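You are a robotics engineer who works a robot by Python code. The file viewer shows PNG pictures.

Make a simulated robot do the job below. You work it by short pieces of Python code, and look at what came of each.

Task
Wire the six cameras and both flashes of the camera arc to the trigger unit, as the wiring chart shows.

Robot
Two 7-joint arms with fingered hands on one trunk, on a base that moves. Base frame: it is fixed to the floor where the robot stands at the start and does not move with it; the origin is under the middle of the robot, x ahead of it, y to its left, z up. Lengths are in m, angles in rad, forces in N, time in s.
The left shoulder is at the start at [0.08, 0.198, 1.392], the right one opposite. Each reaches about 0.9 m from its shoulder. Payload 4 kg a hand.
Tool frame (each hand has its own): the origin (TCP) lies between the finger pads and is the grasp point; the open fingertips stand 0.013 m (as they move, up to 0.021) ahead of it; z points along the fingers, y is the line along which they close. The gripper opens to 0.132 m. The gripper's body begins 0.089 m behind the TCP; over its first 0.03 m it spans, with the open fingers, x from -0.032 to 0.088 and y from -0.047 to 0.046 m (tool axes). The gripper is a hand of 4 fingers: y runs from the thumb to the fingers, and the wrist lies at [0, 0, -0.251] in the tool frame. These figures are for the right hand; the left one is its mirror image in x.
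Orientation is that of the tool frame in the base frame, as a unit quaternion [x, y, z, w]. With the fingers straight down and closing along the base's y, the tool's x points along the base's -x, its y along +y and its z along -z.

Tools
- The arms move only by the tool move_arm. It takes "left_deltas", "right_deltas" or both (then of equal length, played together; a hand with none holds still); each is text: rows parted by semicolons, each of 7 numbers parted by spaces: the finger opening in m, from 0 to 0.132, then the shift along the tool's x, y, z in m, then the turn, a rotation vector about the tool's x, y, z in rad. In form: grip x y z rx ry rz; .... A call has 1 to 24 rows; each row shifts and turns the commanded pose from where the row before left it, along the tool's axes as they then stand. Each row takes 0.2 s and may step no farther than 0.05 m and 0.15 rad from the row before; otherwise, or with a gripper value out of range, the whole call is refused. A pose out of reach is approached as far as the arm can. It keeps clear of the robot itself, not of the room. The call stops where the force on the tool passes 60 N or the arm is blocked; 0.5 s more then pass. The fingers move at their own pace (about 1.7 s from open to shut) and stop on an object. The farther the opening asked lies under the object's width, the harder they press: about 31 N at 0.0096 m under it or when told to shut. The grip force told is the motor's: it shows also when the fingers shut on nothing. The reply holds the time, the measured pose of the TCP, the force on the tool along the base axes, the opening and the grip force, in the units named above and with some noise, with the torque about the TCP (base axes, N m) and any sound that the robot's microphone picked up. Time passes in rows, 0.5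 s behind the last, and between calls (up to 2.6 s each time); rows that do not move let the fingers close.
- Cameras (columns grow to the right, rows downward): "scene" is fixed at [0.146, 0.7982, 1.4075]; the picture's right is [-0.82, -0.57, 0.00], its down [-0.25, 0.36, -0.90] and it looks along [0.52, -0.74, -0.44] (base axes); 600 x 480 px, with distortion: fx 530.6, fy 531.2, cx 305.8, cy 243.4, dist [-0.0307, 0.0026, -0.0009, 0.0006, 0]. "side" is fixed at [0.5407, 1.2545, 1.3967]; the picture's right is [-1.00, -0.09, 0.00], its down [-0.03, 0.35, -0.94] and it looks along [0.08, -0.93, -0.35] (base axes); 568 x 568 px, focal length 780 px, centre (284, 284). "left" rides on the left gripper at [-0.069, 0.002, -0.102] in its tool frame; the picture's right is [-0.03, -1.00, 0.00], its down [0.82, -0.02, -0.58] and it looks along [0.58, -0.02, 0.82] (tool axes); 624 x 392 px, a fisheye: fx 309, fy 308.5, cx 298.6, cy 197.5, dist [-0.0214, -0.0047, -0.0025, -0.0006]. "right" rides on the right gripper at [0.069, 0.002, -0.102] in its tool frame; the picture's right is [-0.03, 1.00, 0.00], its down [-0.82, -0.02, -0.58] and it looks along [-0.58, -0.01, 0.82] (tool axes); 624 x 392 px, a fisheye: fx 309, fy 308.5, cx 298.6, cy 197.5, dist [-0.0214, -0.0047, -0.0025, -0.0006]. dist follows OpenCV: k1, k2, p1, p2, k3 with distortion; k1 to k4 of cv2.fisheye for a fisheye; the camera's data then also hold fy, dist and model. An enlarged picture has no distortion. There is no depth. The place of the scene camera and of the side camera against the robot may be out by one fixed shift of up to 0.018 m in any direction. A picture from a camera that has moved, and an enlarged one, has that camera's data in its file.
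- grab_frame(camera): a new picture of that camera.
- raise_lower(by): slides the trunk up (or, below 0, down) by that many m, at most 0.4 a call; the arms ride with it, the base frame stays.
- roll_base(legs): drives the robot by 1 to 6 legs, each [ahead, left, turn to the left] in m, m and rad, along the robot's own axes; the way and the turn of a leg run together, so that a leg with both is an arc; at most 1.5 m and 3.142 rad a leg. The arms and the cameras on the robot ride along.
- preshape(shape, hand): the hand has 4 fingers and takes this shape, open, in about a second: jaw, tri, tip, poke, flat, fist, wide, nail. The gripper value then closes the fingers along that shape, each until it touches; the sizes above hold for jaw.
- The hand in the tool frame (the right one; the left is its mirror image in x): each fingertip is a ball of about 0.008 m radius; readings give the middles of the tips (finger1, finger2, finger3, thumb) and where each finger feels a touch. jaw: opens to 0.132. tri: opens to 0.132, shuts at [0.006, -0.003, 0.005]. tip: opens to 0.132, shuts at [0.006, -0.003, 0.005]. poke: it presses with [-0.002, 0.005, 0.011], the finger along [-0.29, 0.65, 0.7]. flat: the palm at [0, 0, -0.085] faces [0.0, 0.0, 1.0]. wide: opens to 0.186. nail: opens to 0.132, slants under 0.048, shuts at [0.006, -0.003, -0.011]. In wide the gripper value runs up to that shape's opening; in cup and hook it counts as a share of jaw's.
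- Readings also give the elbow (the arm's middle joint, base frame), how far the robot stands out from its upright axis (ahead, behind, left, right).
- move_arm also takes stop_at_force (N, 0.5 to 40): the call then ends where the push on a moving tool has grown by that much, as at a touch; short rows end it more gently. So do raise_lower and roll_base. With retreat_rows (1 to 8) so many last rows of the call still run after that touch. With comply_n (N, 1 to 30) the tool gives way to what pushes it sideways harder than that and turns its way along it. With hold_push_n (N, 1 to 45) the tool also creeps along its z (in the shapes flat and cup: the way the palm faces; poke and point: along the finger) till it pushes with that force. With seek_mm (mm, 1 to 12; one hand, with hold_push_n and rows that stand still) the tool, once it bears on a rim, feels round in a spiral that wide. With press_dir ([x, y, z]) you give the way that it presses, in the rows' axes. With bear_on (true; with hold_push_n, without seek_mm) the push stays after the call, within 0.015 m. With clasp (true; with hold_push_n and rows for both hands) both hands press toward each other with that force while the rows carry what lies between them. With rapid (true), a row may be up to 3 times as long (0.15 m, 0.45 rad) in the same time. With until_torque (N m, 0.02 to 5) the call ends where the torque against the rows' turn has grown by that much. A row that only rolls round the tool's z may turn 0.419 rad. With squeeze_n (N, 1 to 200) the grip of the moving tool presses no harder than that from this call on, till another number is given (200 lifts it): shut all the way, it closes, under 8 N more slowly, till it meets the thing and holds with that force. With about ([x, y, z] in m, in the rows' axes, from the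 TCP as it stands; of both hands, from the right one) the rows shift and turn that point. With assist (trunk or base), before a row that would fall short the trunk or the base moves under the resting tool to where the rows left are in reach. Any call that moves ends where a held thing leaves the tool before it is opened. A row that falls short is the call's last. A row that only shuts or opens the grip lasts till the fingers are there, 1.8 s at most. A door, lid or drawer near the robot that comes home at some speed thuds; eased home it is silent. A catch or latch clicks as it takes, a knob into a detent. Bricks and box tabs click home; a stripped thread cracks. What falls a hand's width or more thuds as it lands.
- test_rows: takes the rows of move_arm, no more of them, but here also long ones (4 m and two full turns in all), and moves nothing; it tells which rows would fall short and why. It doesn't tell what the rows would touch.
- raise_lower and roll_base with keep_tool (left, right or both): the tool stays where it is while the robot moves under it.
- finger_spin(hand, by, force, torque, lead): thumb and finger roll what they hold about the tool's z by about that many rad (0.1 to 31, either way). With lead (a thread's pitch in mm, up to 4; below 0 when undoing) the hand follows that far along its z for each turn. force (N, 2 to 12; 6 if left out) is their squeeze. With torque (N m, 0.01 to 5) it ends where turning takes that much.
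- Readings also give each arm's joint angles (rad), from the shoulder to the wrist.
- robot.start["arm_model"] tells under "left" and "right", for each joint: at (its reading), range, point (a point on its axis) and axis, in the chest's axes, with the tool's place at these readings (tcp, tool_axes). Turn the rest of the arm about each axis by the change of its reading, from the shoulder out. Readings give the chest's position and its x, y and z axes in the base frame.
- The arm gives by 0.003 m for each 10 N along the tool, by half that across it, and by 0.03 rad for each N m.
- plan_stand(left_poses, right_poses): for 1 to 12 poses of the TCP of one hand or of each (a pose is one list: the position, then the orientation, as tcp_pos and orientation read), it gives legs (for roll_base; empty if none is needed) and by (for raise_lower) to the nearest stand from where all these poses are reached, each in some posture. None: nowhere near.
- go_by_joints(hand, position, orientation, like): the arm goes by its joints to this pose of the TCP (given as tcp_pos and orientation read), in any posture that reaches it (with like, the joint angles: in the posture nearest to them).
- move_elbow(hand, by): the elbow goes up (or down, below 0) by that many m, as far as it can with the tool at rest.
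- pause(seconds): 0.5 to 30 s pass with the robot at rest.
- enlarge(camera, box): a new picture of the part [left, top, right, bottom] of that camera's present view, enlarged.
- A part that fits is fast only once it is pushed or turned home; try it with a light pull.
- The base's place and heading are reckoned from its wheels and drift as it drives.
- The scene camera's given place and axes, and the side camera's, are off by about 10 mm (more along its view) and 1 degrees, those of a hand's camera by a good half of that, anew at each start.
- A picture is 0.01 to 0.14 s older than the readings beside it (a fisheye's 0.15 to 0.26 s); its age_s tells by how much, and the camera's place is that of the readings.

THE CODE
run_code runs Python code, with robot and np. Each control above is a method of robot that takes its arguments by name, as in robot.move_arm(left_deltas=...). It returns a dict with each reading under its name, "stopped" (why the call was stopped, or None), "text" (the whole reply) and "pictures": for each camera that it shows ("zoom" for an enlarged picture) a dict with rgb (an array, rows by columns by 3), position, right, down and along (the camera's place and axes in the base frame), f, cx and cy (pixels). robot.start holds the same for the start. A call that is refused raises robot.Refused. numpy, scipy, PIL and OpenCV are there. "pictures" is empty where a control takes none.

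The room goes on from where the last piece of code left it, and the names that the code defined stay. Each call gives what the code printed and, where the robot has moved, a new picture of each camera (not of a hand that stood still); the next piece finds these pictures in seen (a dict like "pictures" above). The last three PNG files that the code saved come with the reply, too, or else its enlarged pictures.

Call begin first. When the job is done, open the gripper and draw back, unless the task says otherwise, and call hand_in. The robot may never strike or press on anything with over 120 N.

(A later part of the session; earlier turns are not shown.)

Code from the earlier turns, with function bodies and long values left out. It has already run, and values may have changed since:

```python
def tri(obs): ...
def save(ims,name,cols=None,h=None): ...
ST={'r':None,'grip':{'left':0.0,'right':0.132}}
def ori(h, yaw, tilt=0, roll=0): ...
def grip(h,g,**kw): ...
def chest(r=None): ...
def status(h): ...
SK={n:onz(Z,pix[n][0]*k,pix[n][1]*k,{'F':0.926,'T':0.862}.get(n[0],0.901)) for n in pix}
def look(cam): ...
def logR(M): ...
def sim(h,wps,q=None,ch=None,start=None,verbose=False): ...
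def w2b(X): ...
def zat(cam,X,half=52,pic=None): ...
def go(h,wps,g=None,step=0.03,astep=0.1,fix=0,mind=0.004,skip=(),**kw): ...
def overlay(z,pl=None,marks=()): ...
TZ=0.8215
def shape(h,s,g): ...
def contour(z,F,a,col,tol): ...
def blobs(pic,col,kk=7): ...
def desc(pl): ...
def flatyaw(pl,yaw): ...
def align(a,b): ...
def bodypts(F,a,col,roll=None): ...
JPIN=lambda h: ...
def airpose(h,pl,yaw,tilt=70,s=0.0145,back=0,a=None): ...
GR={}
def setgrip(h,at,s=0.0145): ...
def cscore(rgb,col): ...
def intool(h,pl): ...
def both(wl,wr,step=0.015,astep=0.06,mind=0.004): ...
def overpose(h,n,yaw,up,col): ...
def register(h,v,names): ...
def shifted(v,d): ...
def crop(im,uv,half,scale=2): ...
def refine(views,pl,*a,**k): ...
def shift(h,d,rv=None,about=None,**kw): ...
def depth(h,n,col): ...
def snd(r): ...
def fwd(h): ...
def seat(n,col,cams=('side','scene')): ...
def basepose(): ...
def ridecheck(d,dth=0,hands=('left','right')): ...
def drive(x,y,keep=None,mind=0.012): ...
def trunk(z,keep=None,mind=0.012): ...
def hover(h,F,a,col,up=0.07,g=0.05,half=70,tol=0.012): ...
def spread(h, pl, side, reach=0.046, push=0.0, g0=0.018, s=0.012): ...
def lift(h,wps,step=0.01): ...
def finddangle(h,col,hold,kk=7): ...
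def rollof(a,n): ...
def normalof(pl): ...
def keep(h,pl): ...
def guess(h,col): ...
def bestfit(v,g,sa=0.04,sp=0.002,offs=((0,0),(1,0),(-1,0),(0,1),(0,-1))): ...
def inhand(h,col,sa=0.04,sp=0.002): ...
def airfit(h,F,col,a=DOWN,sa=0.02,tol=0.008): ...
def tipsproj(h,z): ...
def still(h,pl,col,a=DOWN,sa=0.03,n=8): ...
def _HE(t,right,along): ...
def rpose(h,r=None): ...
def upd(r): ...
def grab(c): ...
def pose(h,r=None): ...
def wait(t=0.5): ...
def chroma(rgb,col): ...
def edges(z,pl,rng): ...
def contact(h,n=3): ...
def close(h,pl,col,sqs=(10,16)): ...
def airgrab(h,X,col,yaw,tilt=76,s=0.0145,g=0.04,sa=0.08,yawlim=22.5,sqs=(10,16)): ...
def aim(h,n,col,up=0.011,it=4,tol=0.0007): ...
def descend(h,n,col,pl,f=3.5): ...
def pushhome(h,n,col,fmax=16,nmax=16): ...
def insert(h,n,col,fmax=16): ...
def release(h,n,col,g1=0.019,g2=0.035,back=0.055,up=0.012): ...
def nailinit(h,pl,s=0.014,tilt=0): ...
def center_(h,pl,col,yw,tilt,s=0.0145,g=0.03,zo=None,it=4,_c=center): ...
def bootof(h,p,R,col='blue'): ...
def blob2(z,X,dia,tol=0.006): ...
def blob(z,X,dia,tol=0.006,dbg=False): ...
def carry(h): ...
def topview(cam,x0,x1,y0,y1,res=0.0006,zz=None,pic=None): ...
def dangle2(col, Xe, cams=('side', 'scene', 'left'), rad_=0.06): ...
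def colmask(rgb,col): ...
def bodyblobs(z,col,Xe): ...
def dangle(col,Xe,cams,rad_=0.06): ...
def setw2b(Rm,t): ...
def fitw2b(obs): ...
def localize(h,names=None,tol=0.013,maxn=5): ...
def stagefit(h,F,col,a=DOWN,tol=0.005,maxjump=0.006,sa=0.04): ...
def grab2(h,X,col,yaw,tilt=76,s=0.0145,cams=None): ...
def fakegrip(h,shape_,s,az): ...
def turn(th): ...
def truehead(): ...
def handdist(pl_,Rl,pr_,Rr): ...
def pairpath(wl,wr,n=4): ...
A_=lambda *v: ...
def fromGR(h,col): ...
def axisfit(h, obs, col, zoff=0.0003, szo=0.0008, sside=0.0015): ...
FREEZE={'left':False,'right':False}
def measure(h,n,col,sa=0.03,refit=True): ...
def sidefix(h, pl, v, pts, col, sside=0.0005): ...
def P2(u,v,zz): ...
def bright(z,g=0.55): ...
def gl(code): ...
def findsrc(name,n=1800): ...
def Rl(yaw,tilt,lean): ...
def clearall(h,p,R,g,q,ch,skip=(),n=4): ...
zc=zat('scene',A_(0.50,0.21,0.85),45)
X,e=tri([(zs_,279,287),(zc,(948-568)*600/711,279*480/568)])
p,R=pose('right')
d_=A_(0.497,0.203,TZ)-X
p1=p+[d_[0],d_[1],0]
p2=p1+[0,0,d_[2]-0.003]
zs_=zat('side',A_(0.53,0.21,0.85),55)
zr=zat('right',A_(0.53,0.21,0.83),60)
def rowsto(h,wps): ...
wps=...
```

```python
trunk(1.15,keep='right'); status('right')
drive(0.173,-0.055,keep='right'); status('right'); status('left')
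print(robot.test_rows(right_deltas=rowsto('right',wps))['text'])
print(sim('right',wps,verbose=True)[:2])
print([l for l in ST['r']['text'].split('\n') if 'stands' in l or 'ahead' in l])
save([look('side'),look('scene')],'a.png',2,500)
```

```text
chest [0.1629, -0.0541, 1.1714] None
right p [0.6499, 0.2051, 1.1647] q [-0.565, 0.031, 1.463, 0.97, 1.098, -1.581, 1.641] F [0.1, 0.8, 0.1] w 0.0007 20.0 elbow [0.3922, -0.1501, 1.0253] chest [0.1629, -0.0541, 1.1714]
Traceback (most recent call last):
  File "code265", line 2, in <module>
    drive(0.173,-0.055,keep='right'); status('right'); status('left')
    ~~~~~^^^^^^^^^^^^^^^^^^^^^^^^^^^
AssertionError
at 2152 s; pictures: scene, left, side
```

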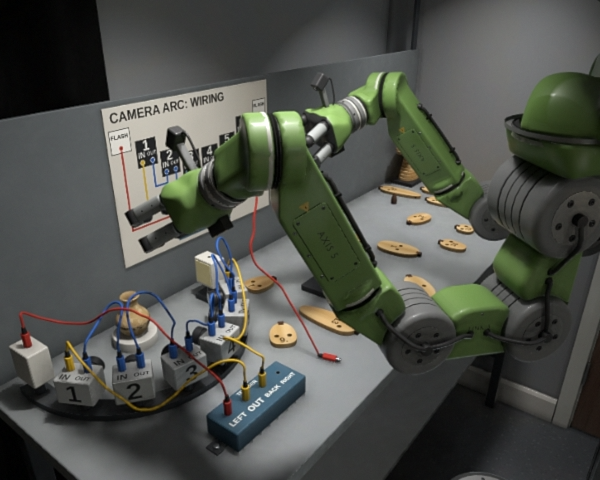

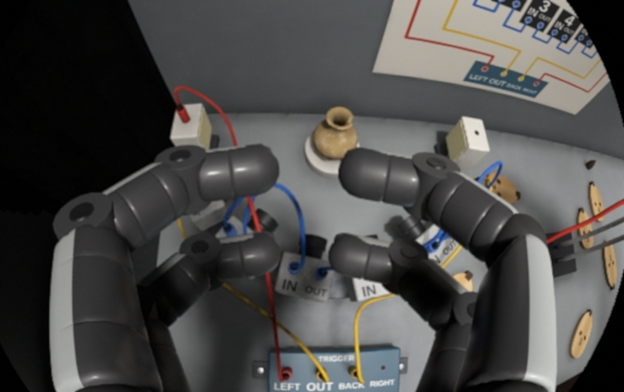

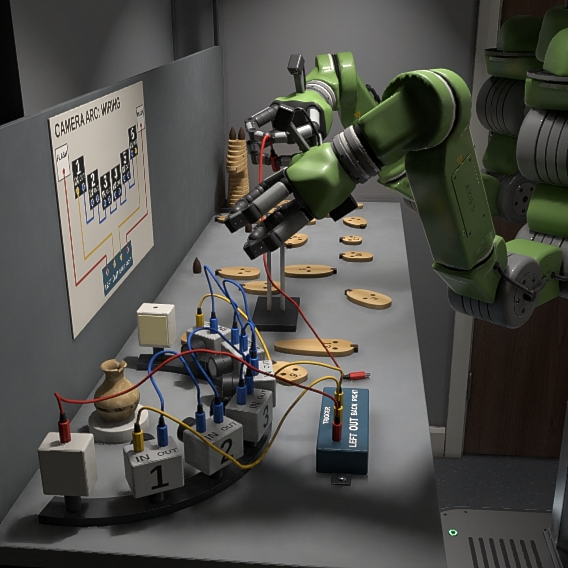

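```python
print(localize('left',['FR','TR'],tol=0.015)); print({k:np.round(SK[k],4) for k in ['FR','TR']})
for yw in (78,80,82):
    wps=[(A_(0.80,0.195,1.07),ori('right',yw,78)),overpose('right','FR',yw,0.04,'red')[:2],overpose('right','FR',yw,-0.014,'red')[:2]]
    print(yw,robot.test_rows(right_deltas=rowsto('right',wps))['text'][:200])
    o=sim('right',wps); print(o[:2],o[2][-1].round(2),clearall('right',*wps[-1],0.012,o[2][-1],chest(),skip=('FR','flFR'),n=3))
save([overlay(zat('left',SK[n],40),None,[SK[n]]) for n in ('FR','TR')],'a.png',2,400)
```

```text
localize ['FR', 'TR'] shift mm [-2.   1.9  0. ] rot 0.09 res 0.27 total rot 2.9
True
{'FR': array([0.8318, 0.2013, 0.9211]), 'TR': array([0.5387, 0.3267, 0.8575])}
78 every row is in reach
right fingertips at the last pose, as now bent (base frame): [[0.836, 0.199, 0.969], [0.84, 0.199, 0.933], [0.82, 0.203, 0.933], [0.822, 0.201, 0.97]]
(np.float64(0.0), np.float64(0.24)) [-0.34  0.77  0.14  0.64  2.   -1.16  0.23] [(0.0114, 'rods', 78), (0.026, 'plug6O', 5), (0.0286, 'boot6O', 5)]
80 every row is in reach
right fingertips at the last pose, as now bent (base frame): [[0.836, 0.199, 0.969], [0.84, 0.199, 0.933], [0.82, 0.203, 0.933], [0.822, 0.2, 0.97]]
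(np.float64(0.0), np.float64(0.23)) [-0.33  0.83  0.09  0.59  2.04 -1.22  0.22] [(0.0134, 'rods', 78), (0.0268, 'plug6O', 5), (0.0295, 'boot6O', 5)]
82 every row is in reach
right fingertips at the last pose, as now bent (base frame): [[0.836, 0.199, 0.969], [0.84, 0.199, 0.933], [0.82, 0.202, 0.933], [0.822, 0.2, 0.97]]
(np.float64(0.0), np.float64(0.23)) [-0.32  0.91  0.02  0.53  2.08 -1.27  0.19] [(0.0161, 'rods', 78), (0.0278, 'plug6O', 5), (0.0302, 'boot6O', 4)]
at 2152 s; pictures: scene, side, a.png
```

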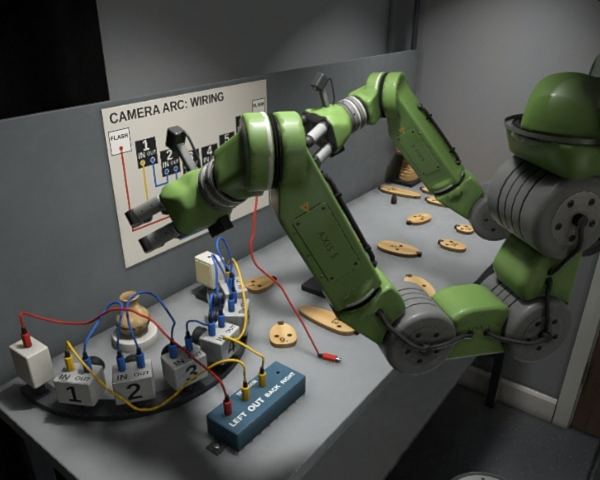

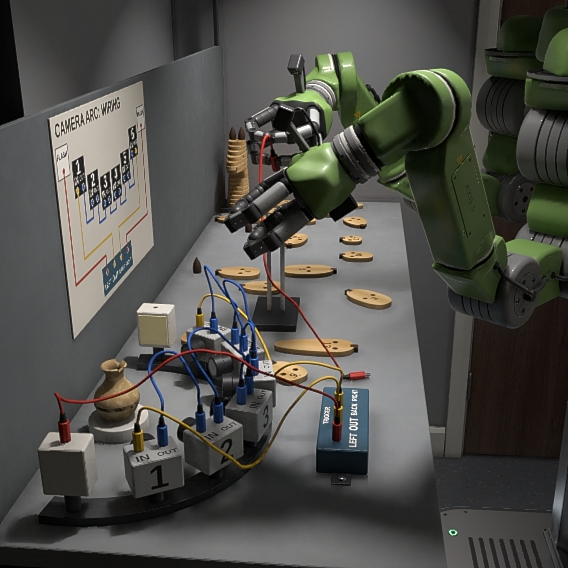

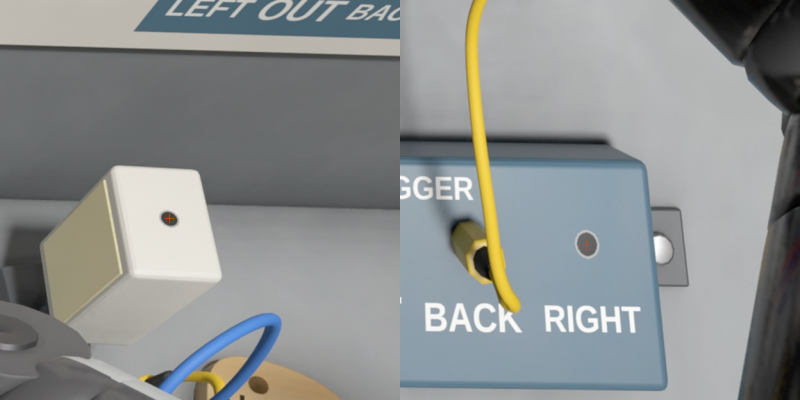

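```python
wps=[(A_(0.74,0.195,1.12),ori('right',78,74)),(A_(0.81,0.195,1.07),ori('right',81,78))]
print(sim('right',wps)[:2]); lift('right',wps,step=0.01); status('right')
wl=[(A_(0.65,0.25,1.25),ori('left',-20,45)),(A_(0.65,0.05,1.26),ori('left',-40,38))]
print(sim('left',wl,verbose=True)[:2]); go('left',wl,step=0.02); wait(0.5); status('left')
save([look('left'),zat('side',A_(0.70,0.05,1.0),130)],'a.png',2,620)
```

```text
(np.float64(0.0), np.float64(0.14))
right w 0.0007 f 19.8 tips [[-0.0181, 0.0102, -0.0123], [-0.0178, -0.0113, -0.0118]] touch [None, [-0.0176, 0.0056, -0.0129], [-0.0175, -0.0063, -0.0118], None] F [-0.6, 0.2, 0.6]
right p [0.8087, 0.1953, 1.0705] q [-0.326, 0.565, 0.848, 0.559, 1.546, -1.41, 0.946] F [-0.6, 0.2, 0.6] w 0.0007 19.8 elbow [0.493, -0.1563, 1.0378] chest [0.164, -0.0548, 1.1724]
   0.0488 [ 0.57  0.35  1.63  0.88  2.1  -2.83  2.58]
   0.0785 [-0.01  0.61  1.63  0.52  1.87 -2.83  2.57]
(np.float64(0.0796), np.float64(0.2))
left hand would fall short: row 1, 2 (row 1: joint 3, 6 at its end (1 is at the shoulder); short by 0.09 m and 0.175 rad; the last pose is in reach with the trunk moved by 0.2 m; with assist the robot looks for a place from which the rows are in reach)
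Traceback (most recent call last):
  File "code267", line 4, in <module>
    print(sim('left',wl,verbose=True)[:2]); go('left',wl,step=0.02); wait(0.5); status('left')
                                            ~~^^^^^^^^^^^^^^^^^^^^^
RuntimeError: path not in reach
at 2158 s; pictures: scene, right, side
```

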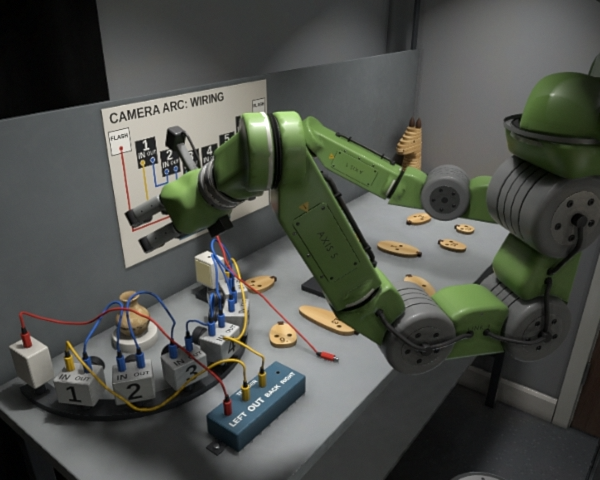

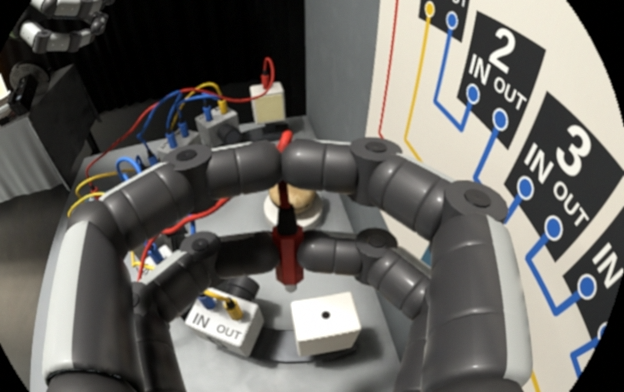

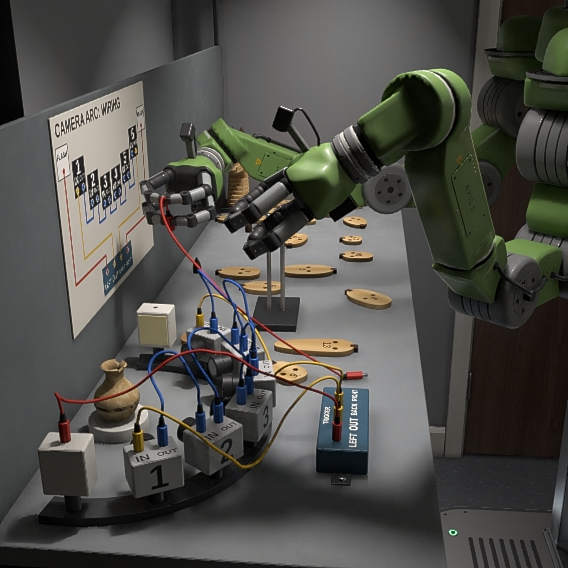

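```python
for P_,yw,tl in [((0.66,0.10,1.22),-45,62),((0.66,0.08,1.22),-55,65),((0.64,0.02,1.24),-50,68),((0.66,0.10,1.20),-50,55)]:
    wl=[(A_(0.66,0.28,1.19),ori('left',-25,60)),(A_(*P_),ori('left',yw,tl))]
    o=sim('left',wl); print(P_,yw,tl,o[:2],o[2][-1].round(2),robot.test_rows(left_deltas=rowsto('left',wl))['text'][:90])
findsrc('armsph'); findsrc('go')
```

```text
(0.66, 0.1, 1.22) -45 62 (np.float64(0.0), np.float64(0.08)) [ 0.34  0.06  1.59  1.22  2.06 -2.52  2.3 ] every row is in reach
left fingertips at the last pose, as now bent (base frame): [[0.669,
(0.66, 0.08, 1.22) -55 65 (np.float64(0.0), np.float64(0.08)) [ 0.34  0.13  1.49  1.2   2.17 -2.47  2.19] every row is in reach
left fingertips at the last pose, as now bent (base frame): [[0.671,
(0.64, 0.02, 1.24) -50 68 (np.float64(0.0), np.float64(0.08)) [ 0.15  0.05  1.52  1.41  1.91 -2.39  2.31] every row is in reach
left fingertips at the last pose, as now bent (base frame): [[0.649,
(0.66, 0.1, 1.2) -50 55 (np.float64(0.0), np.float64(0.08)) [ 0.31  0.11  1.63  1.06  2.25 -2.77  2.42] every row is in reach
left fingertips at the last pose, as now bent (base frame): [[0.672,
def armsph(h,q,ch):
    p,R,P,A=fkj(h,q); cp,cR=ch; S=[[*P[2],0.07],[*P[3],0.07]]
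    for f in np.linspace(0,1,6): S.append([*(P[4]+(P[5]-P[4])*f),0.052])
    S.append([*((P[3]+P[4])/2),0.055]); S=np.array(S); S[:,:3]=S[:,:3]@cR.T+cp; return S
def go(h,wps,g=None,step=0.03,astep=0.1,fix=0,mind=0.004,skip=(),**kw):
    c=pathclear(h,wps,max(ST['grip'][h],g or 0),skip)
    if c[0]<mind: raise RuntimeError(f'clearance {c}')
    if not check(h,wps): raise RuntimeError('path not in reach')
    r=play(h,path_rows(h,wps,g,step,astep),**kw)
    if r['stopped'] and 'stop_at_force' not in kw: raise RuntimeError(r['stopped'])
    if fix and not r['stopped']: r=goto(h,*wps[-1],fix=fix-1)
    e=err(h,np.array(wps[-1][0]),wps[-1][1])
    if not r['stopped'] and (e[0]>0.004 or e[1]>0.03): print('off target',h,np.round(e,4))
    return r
at 2161 s; pictures: scene, side
```

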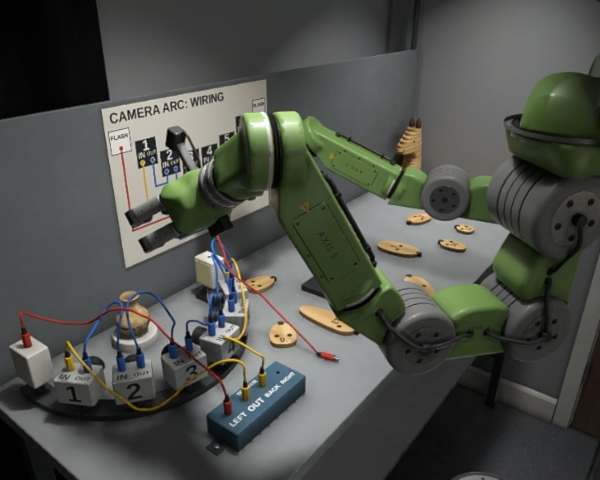

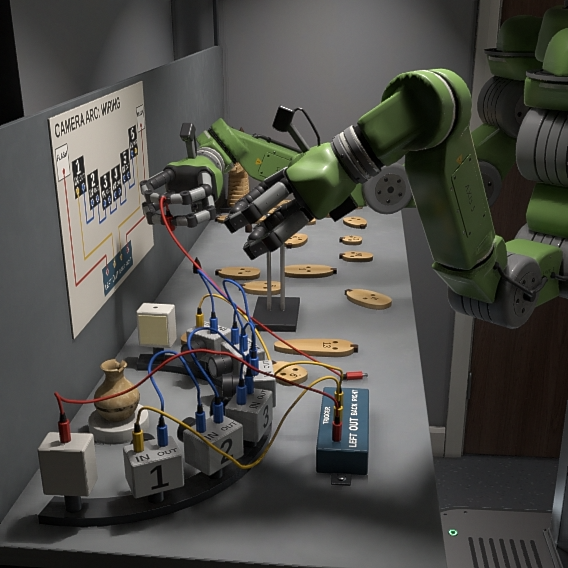

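```python
wl=[(A_(0.65,0.28,1.21),ori('left',-25,60)),(A_(0.64,0.04,1.25),ori('left',-50,66))]
go('left',wl,step=0.02); shape('left','jaw',0.10)
wps=[(A_(0.825,0.20,1.04),ori('right',82,86))]
lift('right',wps,step=0.008); wait(0.5); status('right')
save([zat('left',w2b(A_(0.68,-0.07,1.02)),110),zat('side',A_(0.72,0.05,1.0),110)],'a.png',2,620)
```

```text
off target right [0.004  0.0041]
right w 0.0007 f 20.0 tips [[-0.0181, 0.0102, -0.0123], [-0.0178, -0.0113, -0.0118]] touch [None, [-0.0177, 0.0054, -0.0119], [-0.0186, -0.0052, -0.0113], None] F [0.5, 0.0, 0.1]
right p [0.8256, 0.2009, 1.0421] q [-0.316, 0.623, 0.74, 0.445, 1.735, -1.304, 0.663] F [-0.5, -0.2, -0.7] w 0.0007 20.0 elbow [0.5001, -0.1585, 1.0245] chest [0.1624, -0.0556, 1.1599]
at 2173 s; pictures: scene, right, left, side, a.png
```

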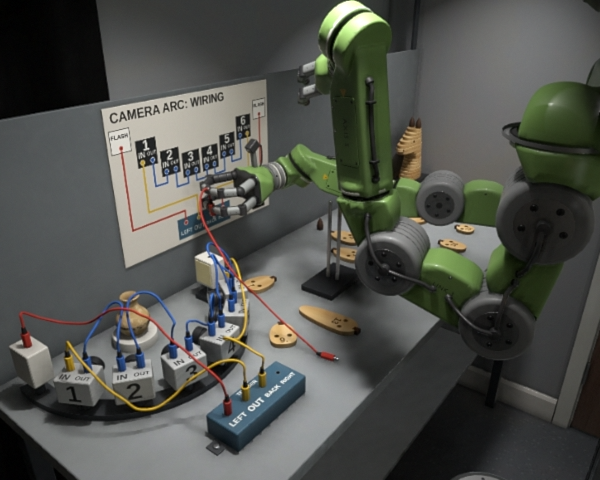

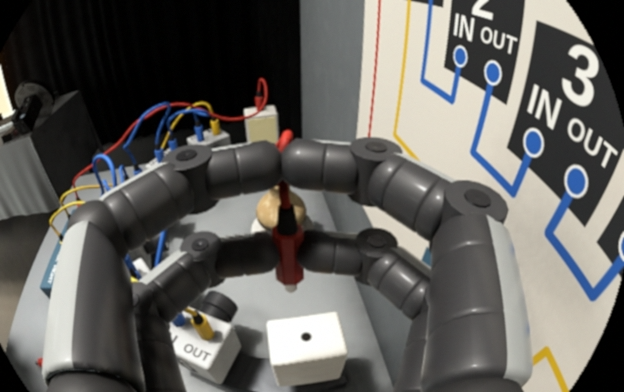

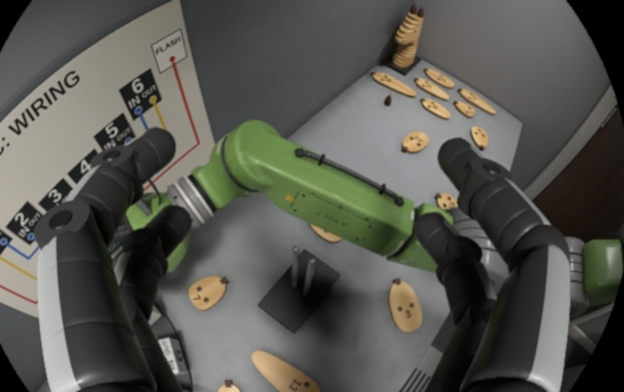

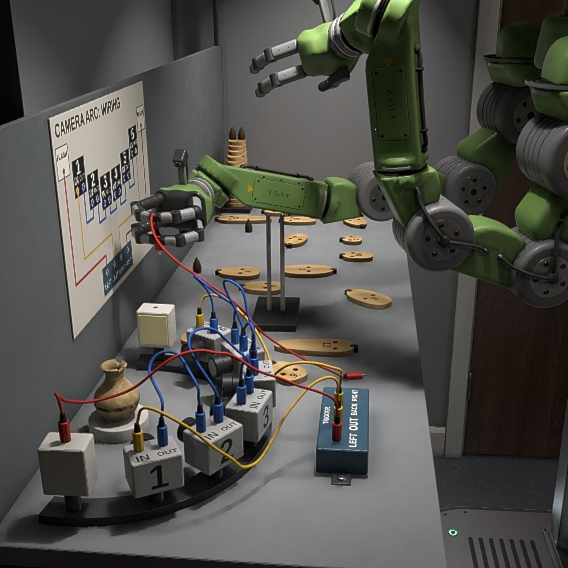

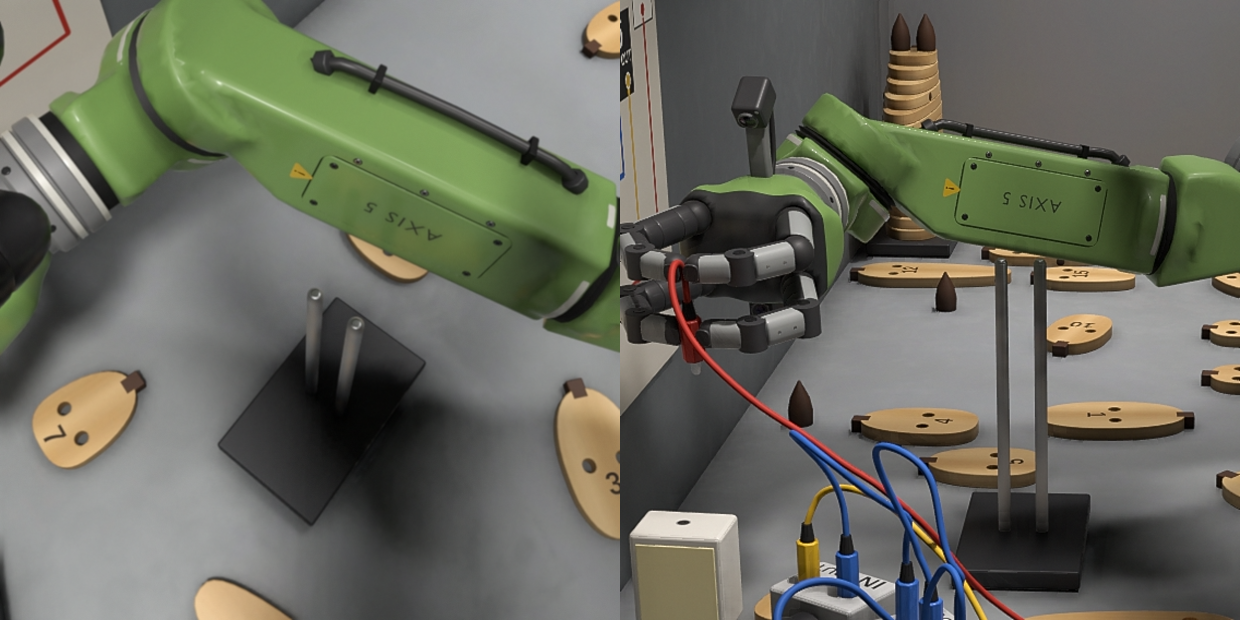

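```python
print(localize('right',['FR'],tol=0.015)); print({k:np.round(SK[k],4) for k in ['FR','TR']})
pl=inhand('right','red'); print(GR['right'])
wps=[overpose('right','FR',81,0.045,'red')[:2],overpose('right','FR',81,0.018,'red')[:2]]
print(robot.test_rows(right_deltas=rowsto('right',wps+[overpose('right','FR',81,-0.016,'red')[:2]]))['text'][:150])
lift('right',wps,step=0.007); wait(0.5); status('right')
plg=fromGR('right','red')
save([overlay(bright(zat('right',plg['tip'],55),0.7),plg,[SK['FR']]),overlay(zat('side',plg['F'],25),plg,[SK['FR']]),overlay(zat('scene',plg['F'],20),plg,[SK['FR']]),zat('left',w2b(A_(0.68,-0.07,1.02)),110)],'a.png',2,620)
```

```text
localize ['FR'] shift mm [ 1.3 -2.3  0. ] rot 0.0 res 0.0 total rot 2.9
True
{'FR': array([0.833 , 0.199 , 0.9211]), 'TR': array([0.54  , 0.3244, 0.8575])}
right F [0.8244 0.187  1.0102] tilt 9.0 a [-0.018 -0.155 -0.988] roll 8 cost 25.5 [107] | s 15.5 off [-0.1 -0.7  0.8] at [-0.996  0.001 -0.089]
   good 81
(array([-0.0335, -0.0007, -0.0121]), array([-0.9968,  0.0023, -0.0796]))
every row is in reach
right fingertips at the last pose, as now bent (base frame): [[0.837, 0.197, 0.966], [0.841, 0.197, 0.93], [0.82, 0.2, 0.93], [0
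right w 0.0007 f 19.9 tips [[-0.0181, 0.0102, -0.0123], [-0.0178, -0.0113, -0.0118]] touch [None, [-0.0174, 0.0057, -0.0125], [-0.0187, -0.0063, -0.0126], None] F [-1.2, 0.9, -0.9]
right p [0.8343, 0.2091, 0.9833] q [-0.326, 0.717, 0.452, 0.377, 2.018, -1.237, 0.264] F [-0.1, 0.3, -0.1] w 0.0007 20.1 elbow [0.5083, -0.147, 1.0105] chest [0.1637, -0.0564, 1.1672]
at 2176 s; pictures: scene, right, side, a.png
```

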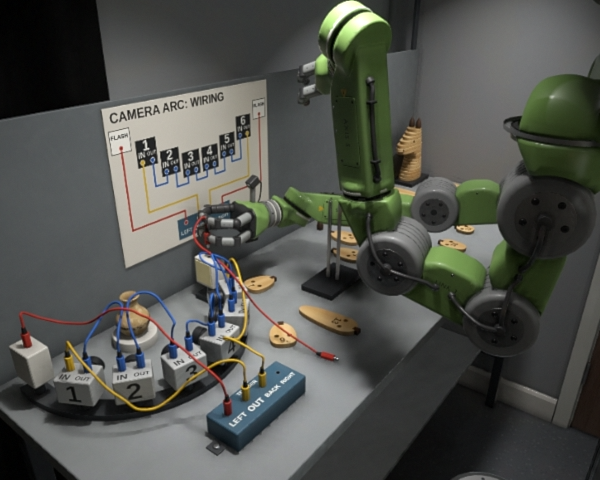

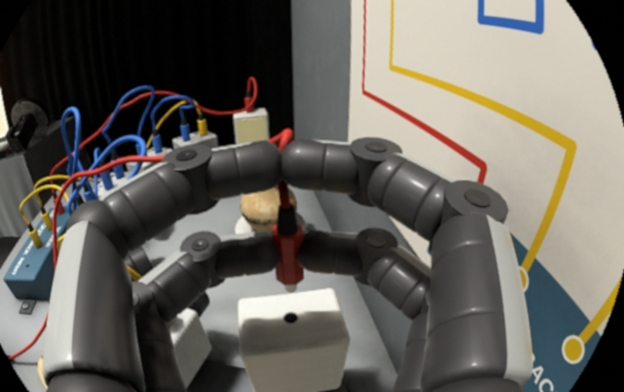

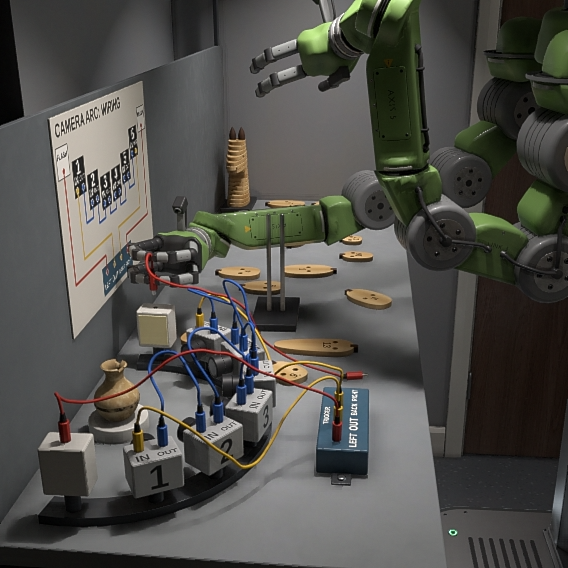

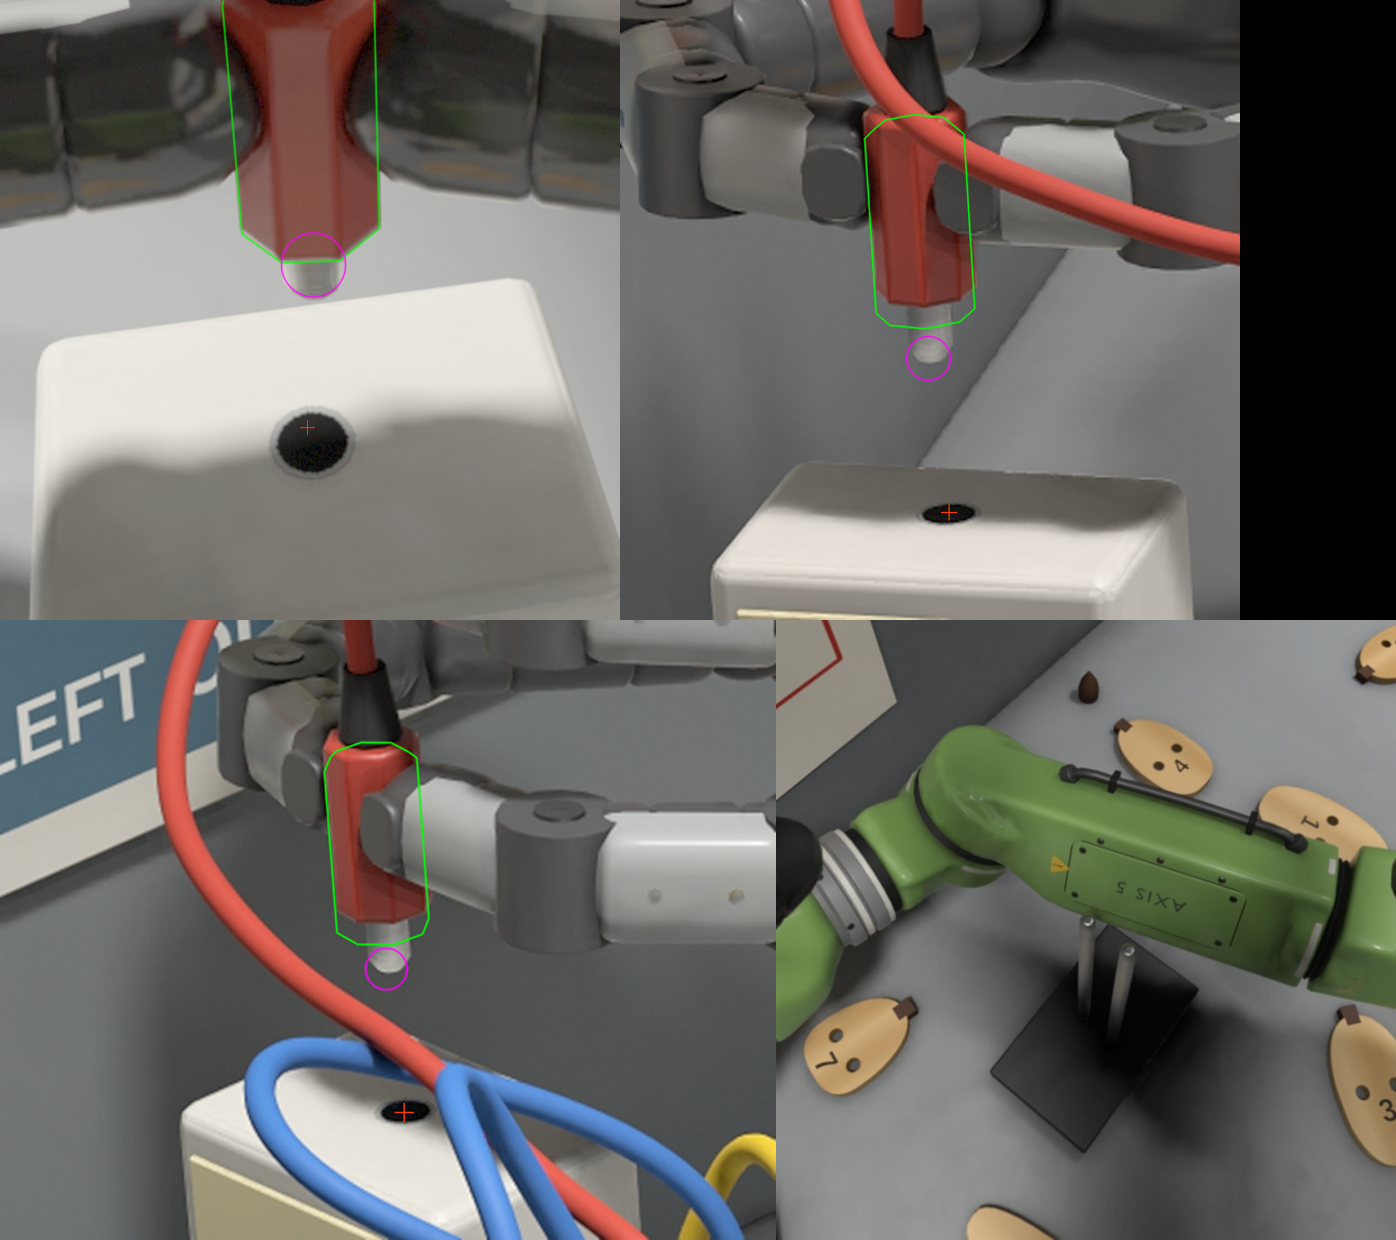

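```python
FREEZE['right']=True
r=aim('right','FR','red')
line=[SK['FR']+A_(0,0,dz) for dz in (0,0.005,0.011,0.02,0.03,0.044)]
save([overlay(zat('side',SK['FR']+A_(0,0,0.015),20),None,line),overlay(zat('scene',SK['FR']+A_(0,0,0.015),18),None,line)],'a.png',2,620); print(r['e'])
```

```text
reg [-0.2  1.2  0.9] tip-socket mm [ 1.   1.2 18.9] tilt 0.3
  reg [1.1 0.4 0.4] tip-socket mm [-0.2 -0.6 13.1] tilt 0.3
[-0.0002 -0.0006  0.0131]
at 2179 s; pictures: scene, right, side, a.png
```

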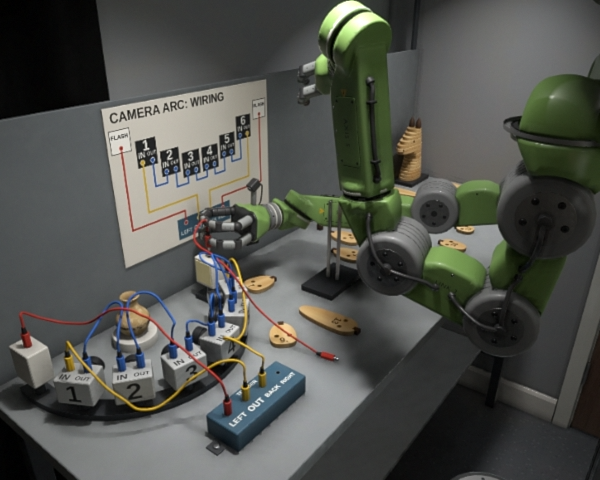

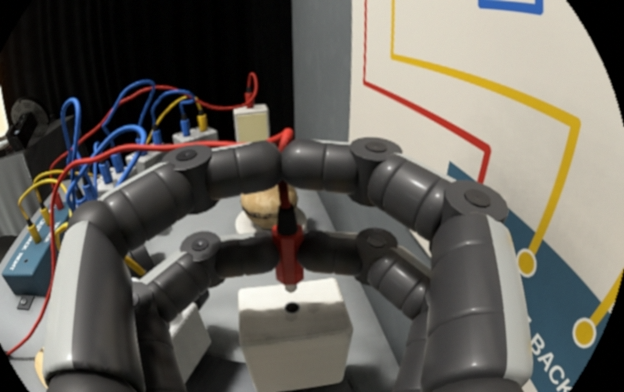

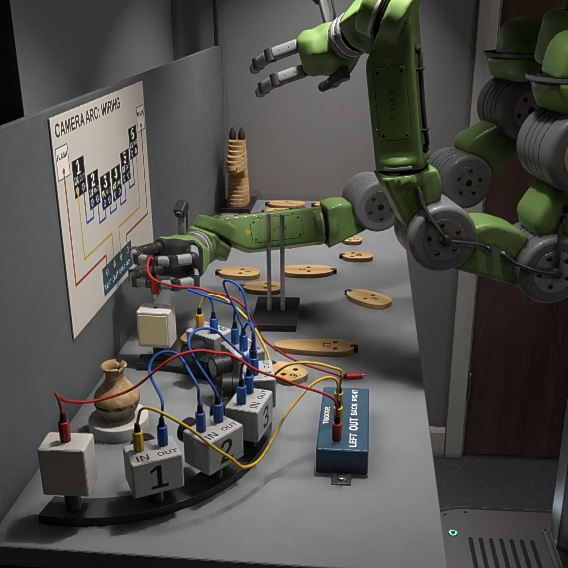

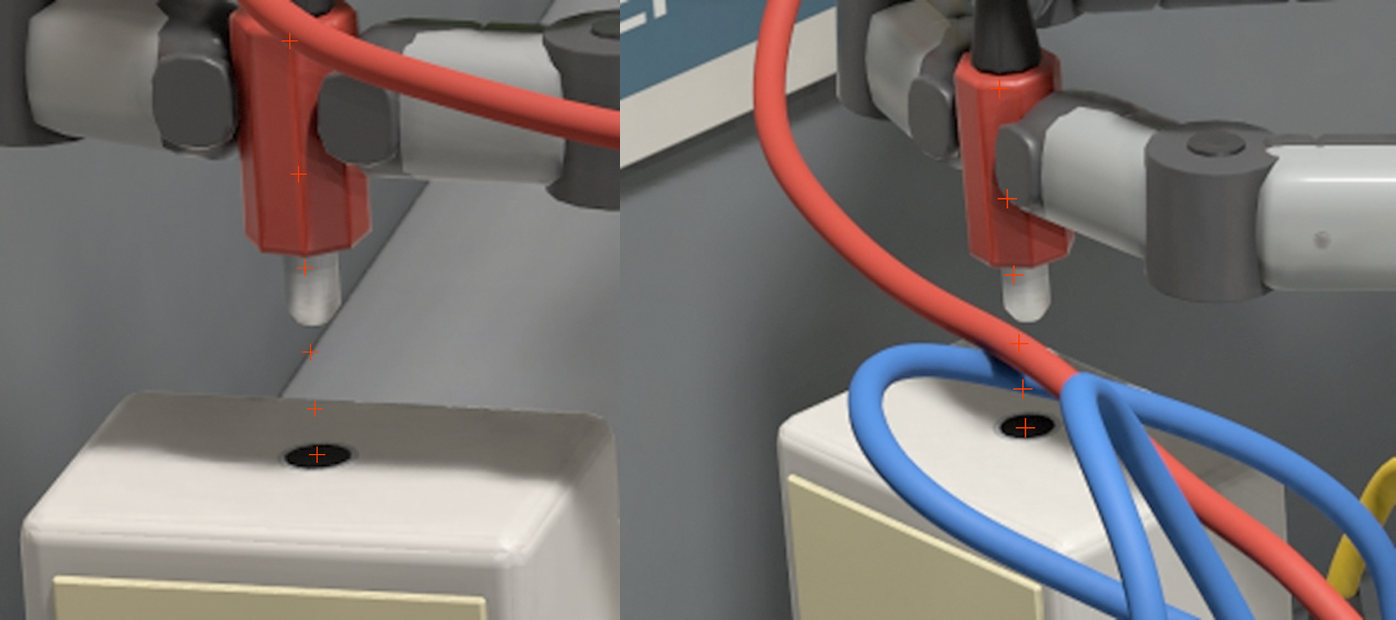

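```python
t=descend('right','FR','red',r)
line=[SK['FR']+A_(0,0,dz) for dz in (0,0.02,0.03)]
ims=[overlay(zat('side',SK['FR']+A_(0,0,0.012),20),None,line)]
if t[2]<-0.0028:
    ok=pushhome('right','FR','red',16); print(ok)
    ims.append(overlay(zat('side',SK['FR']+A_(0,0,0.012),20),None,line))
save(ims,'a.png',2,620)
```

```text
STOPPED stopped in row 12 (right hand): the force on the tool changed by as much as was asked; the commanded pose now lies on the row's line, as far along as the tool got
  tip [ 0.7  0.4 -5.5] F [0.5, 0.6, 0.0] []
  push [(np.float64(1.8), ''), (np.float64(3.9), ''), (np.float64(5.5), ''), (np.float64(8.1), ''), (np.float64(8.2), ''), (np.float64(11.7), ''), (np.float64(7.6), 'snap'), (np.float64(8.8), ''), (np.float64(9.9), '')] tip [  1.9  -0.4 -12.3] F [-0.97  0.18  9.91]
  back [np.float64(8.1), np.float64(4.8), np.float64(0.8), np.float64(-1.9)] tip [  0.3  -1.7 -11.9] []
right w 0.0006 f 19.9 tips [[-0.0181, 0.0102, -0.0123], [-0.0178, -0.0113, -0.0118]] touch [None, [-0.0181, 0.0049, -0.0115], [-0.0175, -0.0061, -0.0119], None] F [0.63, -0.79, -1.9]
True
at 2191 s; pictures: scene, right, side, a.png
```

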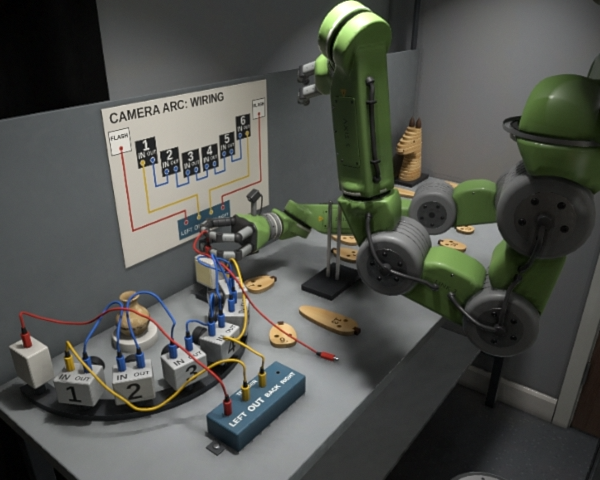

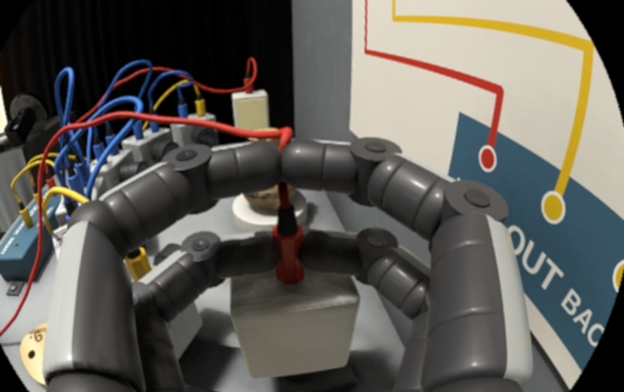

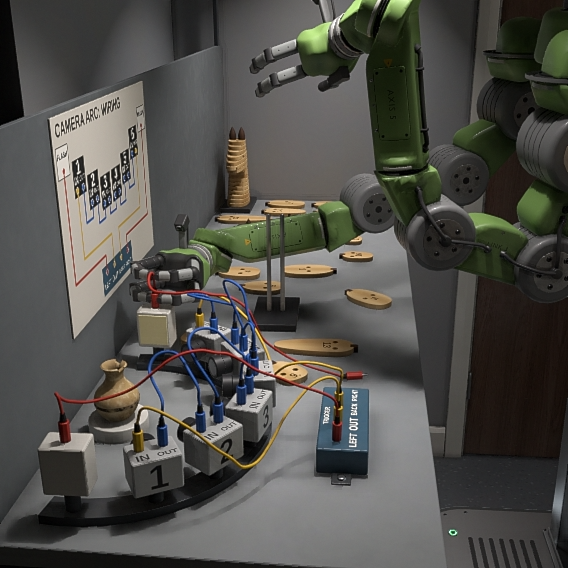

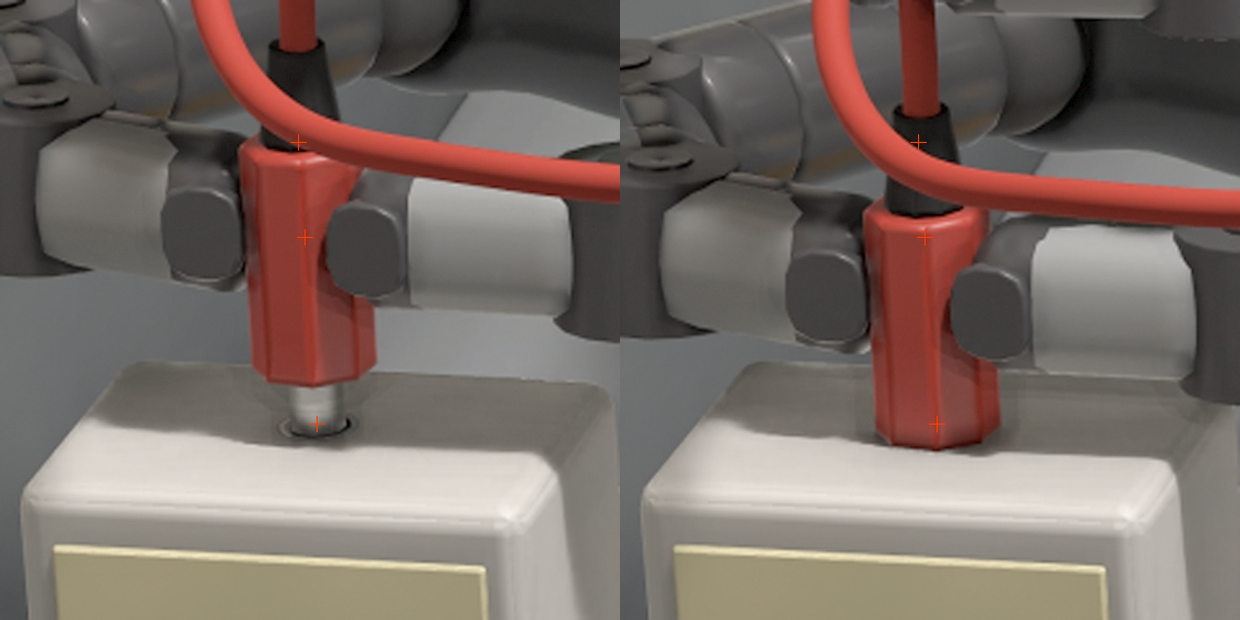

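```python
release('right','FR','red',g1=0.02,g2=0.02,back=0.04,up=0.014); FREEZE['right']=False
grip('left',0.03)
wl=[(A_(0.65,0.28,1.21),ori('left',-25,60)),(A_(0.655,0.43,1.16),ori('left',-5,57))]
print(sim('left',wl)[:2]); go('left',wl,step=0.02)
p,R=pose('right')
wps=[(p+A_(0,-0.005,0.06),ori('right',81,86)),(p+A_(-0.015,-0.01,0.14),ori('right',80,76))]
print(sim('right',wps,verbose=True)[:2]); go('right',wps,step=0.012); status('right')
save([zat('side',A_(0.70,0.15,0.93),110),zat('scene',A_(0.68,0.18,0.90),110)],'a.png',2,640)
```

```text
released [-0.5, 0.2, 0.4] []
(np.float64(0.0), np.float64(0.07))
   0.0 [-0.25  0.58  0.66  0.62  1.76 -1.37  0.72]
   0.0 [-0.26  0.63  0.81  0.68  1.56 -1.56  1.14]
(np.float64(0.0), np.float64(0.15))
right p [0.8114, 0.1581, 1.1118] q [-0.269, 0.548, 1.073, 0.41, 1.553, -1.504, 1.031] F [0.2, -0.4, -0.6] w 0.021 0.2 elbow [0.4888, -0.1733, 1.0695] chest [0.1636, -0.0547, 1.1697]
at 2204 s; pictures: scene, right, left, side, a.png
```

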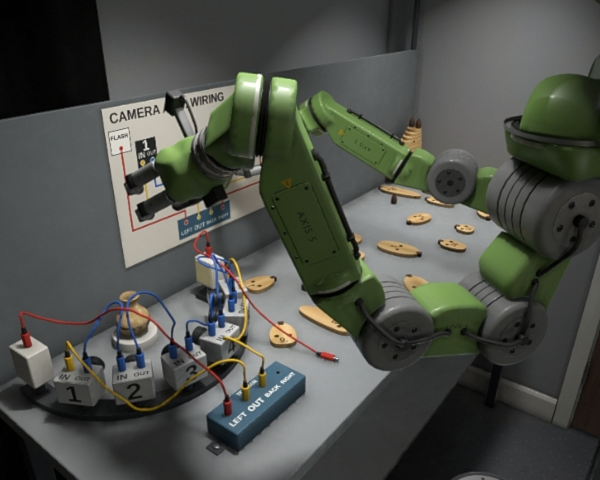

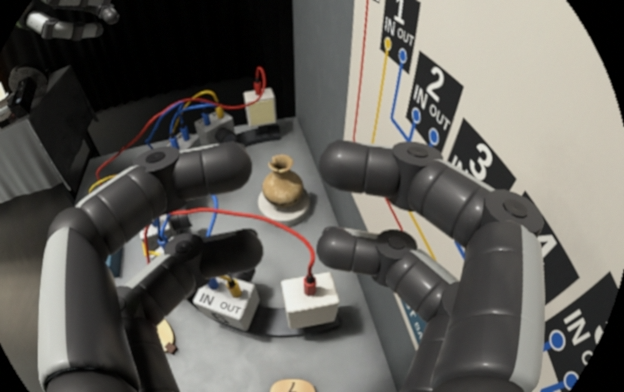

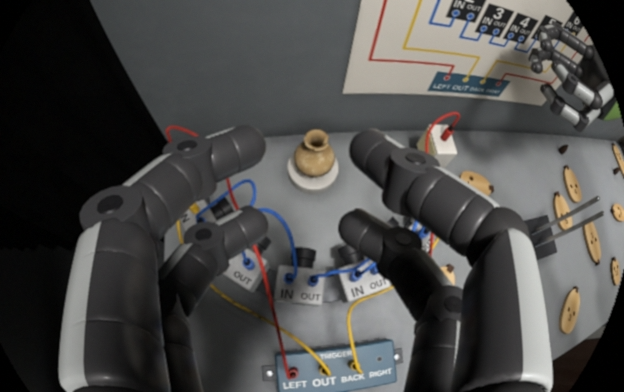

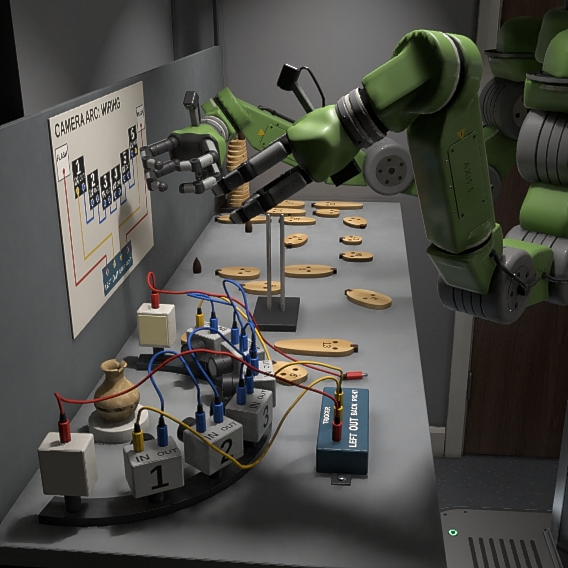

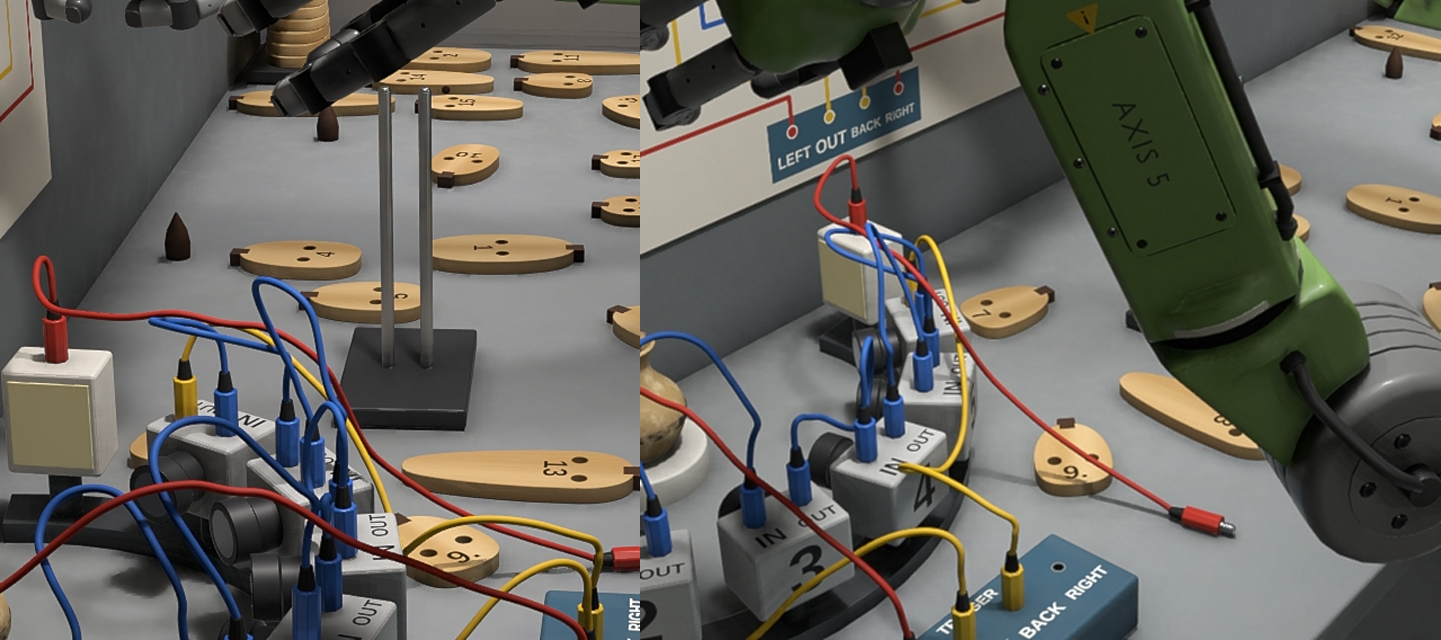

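```python
trunk(1.29); b=basepose()
wr=[(A_(0.77,0.0,1.23),ori('right',52,68)),(A_(b[0]+0.59,b[1]-0.18,1.21),ori('right',26,60))]
print(sim('right',wr)[:2]); go('right',wr,step=0.025)
wl=[(A_(b[0]+0.575,b[1]+0.25,1.22),ori('left',-22,62))]
print(sim('left',wl)[:2]); go('left',wl,step=0.025)
drive(-0.06,-0.05); drive(-0.065,0.345)
print(basepose(),truehead(),chest()[0]); status('right'); status('left')
save([look('right'),look('left')],'a.png',2,450)
```

```text
chest [0.1638, -0.0552, 1.2894] None
(np.float64(0.0), np.float64(0.14))
(np.float64(0.0), np.float64(0.08))
base [-0.0595, -0.0431, 0.036] None
base [-0.0642, 0.3458, 0.039] None
[-0.0642  0.3458  0.039 ] -0.011577302828870671 [-0.0619  0.347   1.2757]
right p [0.5188, 0.1615, 1.2127] q [0.319, -0.398, 1.682, 1.251, 1.269, -1.974, 1.833] F [-0.1, -0.6, 0.6] w 0.021 0.0 elbow [0.1266, 0.1238, 1.1107] chest [-0.0619, 0.347, 1.2757]
left p [0.5074, 0.5938, 1.2197] q [0.38, -0.003, 1.152, 1.595, 1.484, -2.204, 2.056] F [-0.2, 0.5, 0.5] w 0.028 0.0 elbow [0.1636, 0.6131, 1.0734] chest [-0.0619, 0.347, 1.2757]
at 2219 s; pictures: scene, right, left, side, a.png
```

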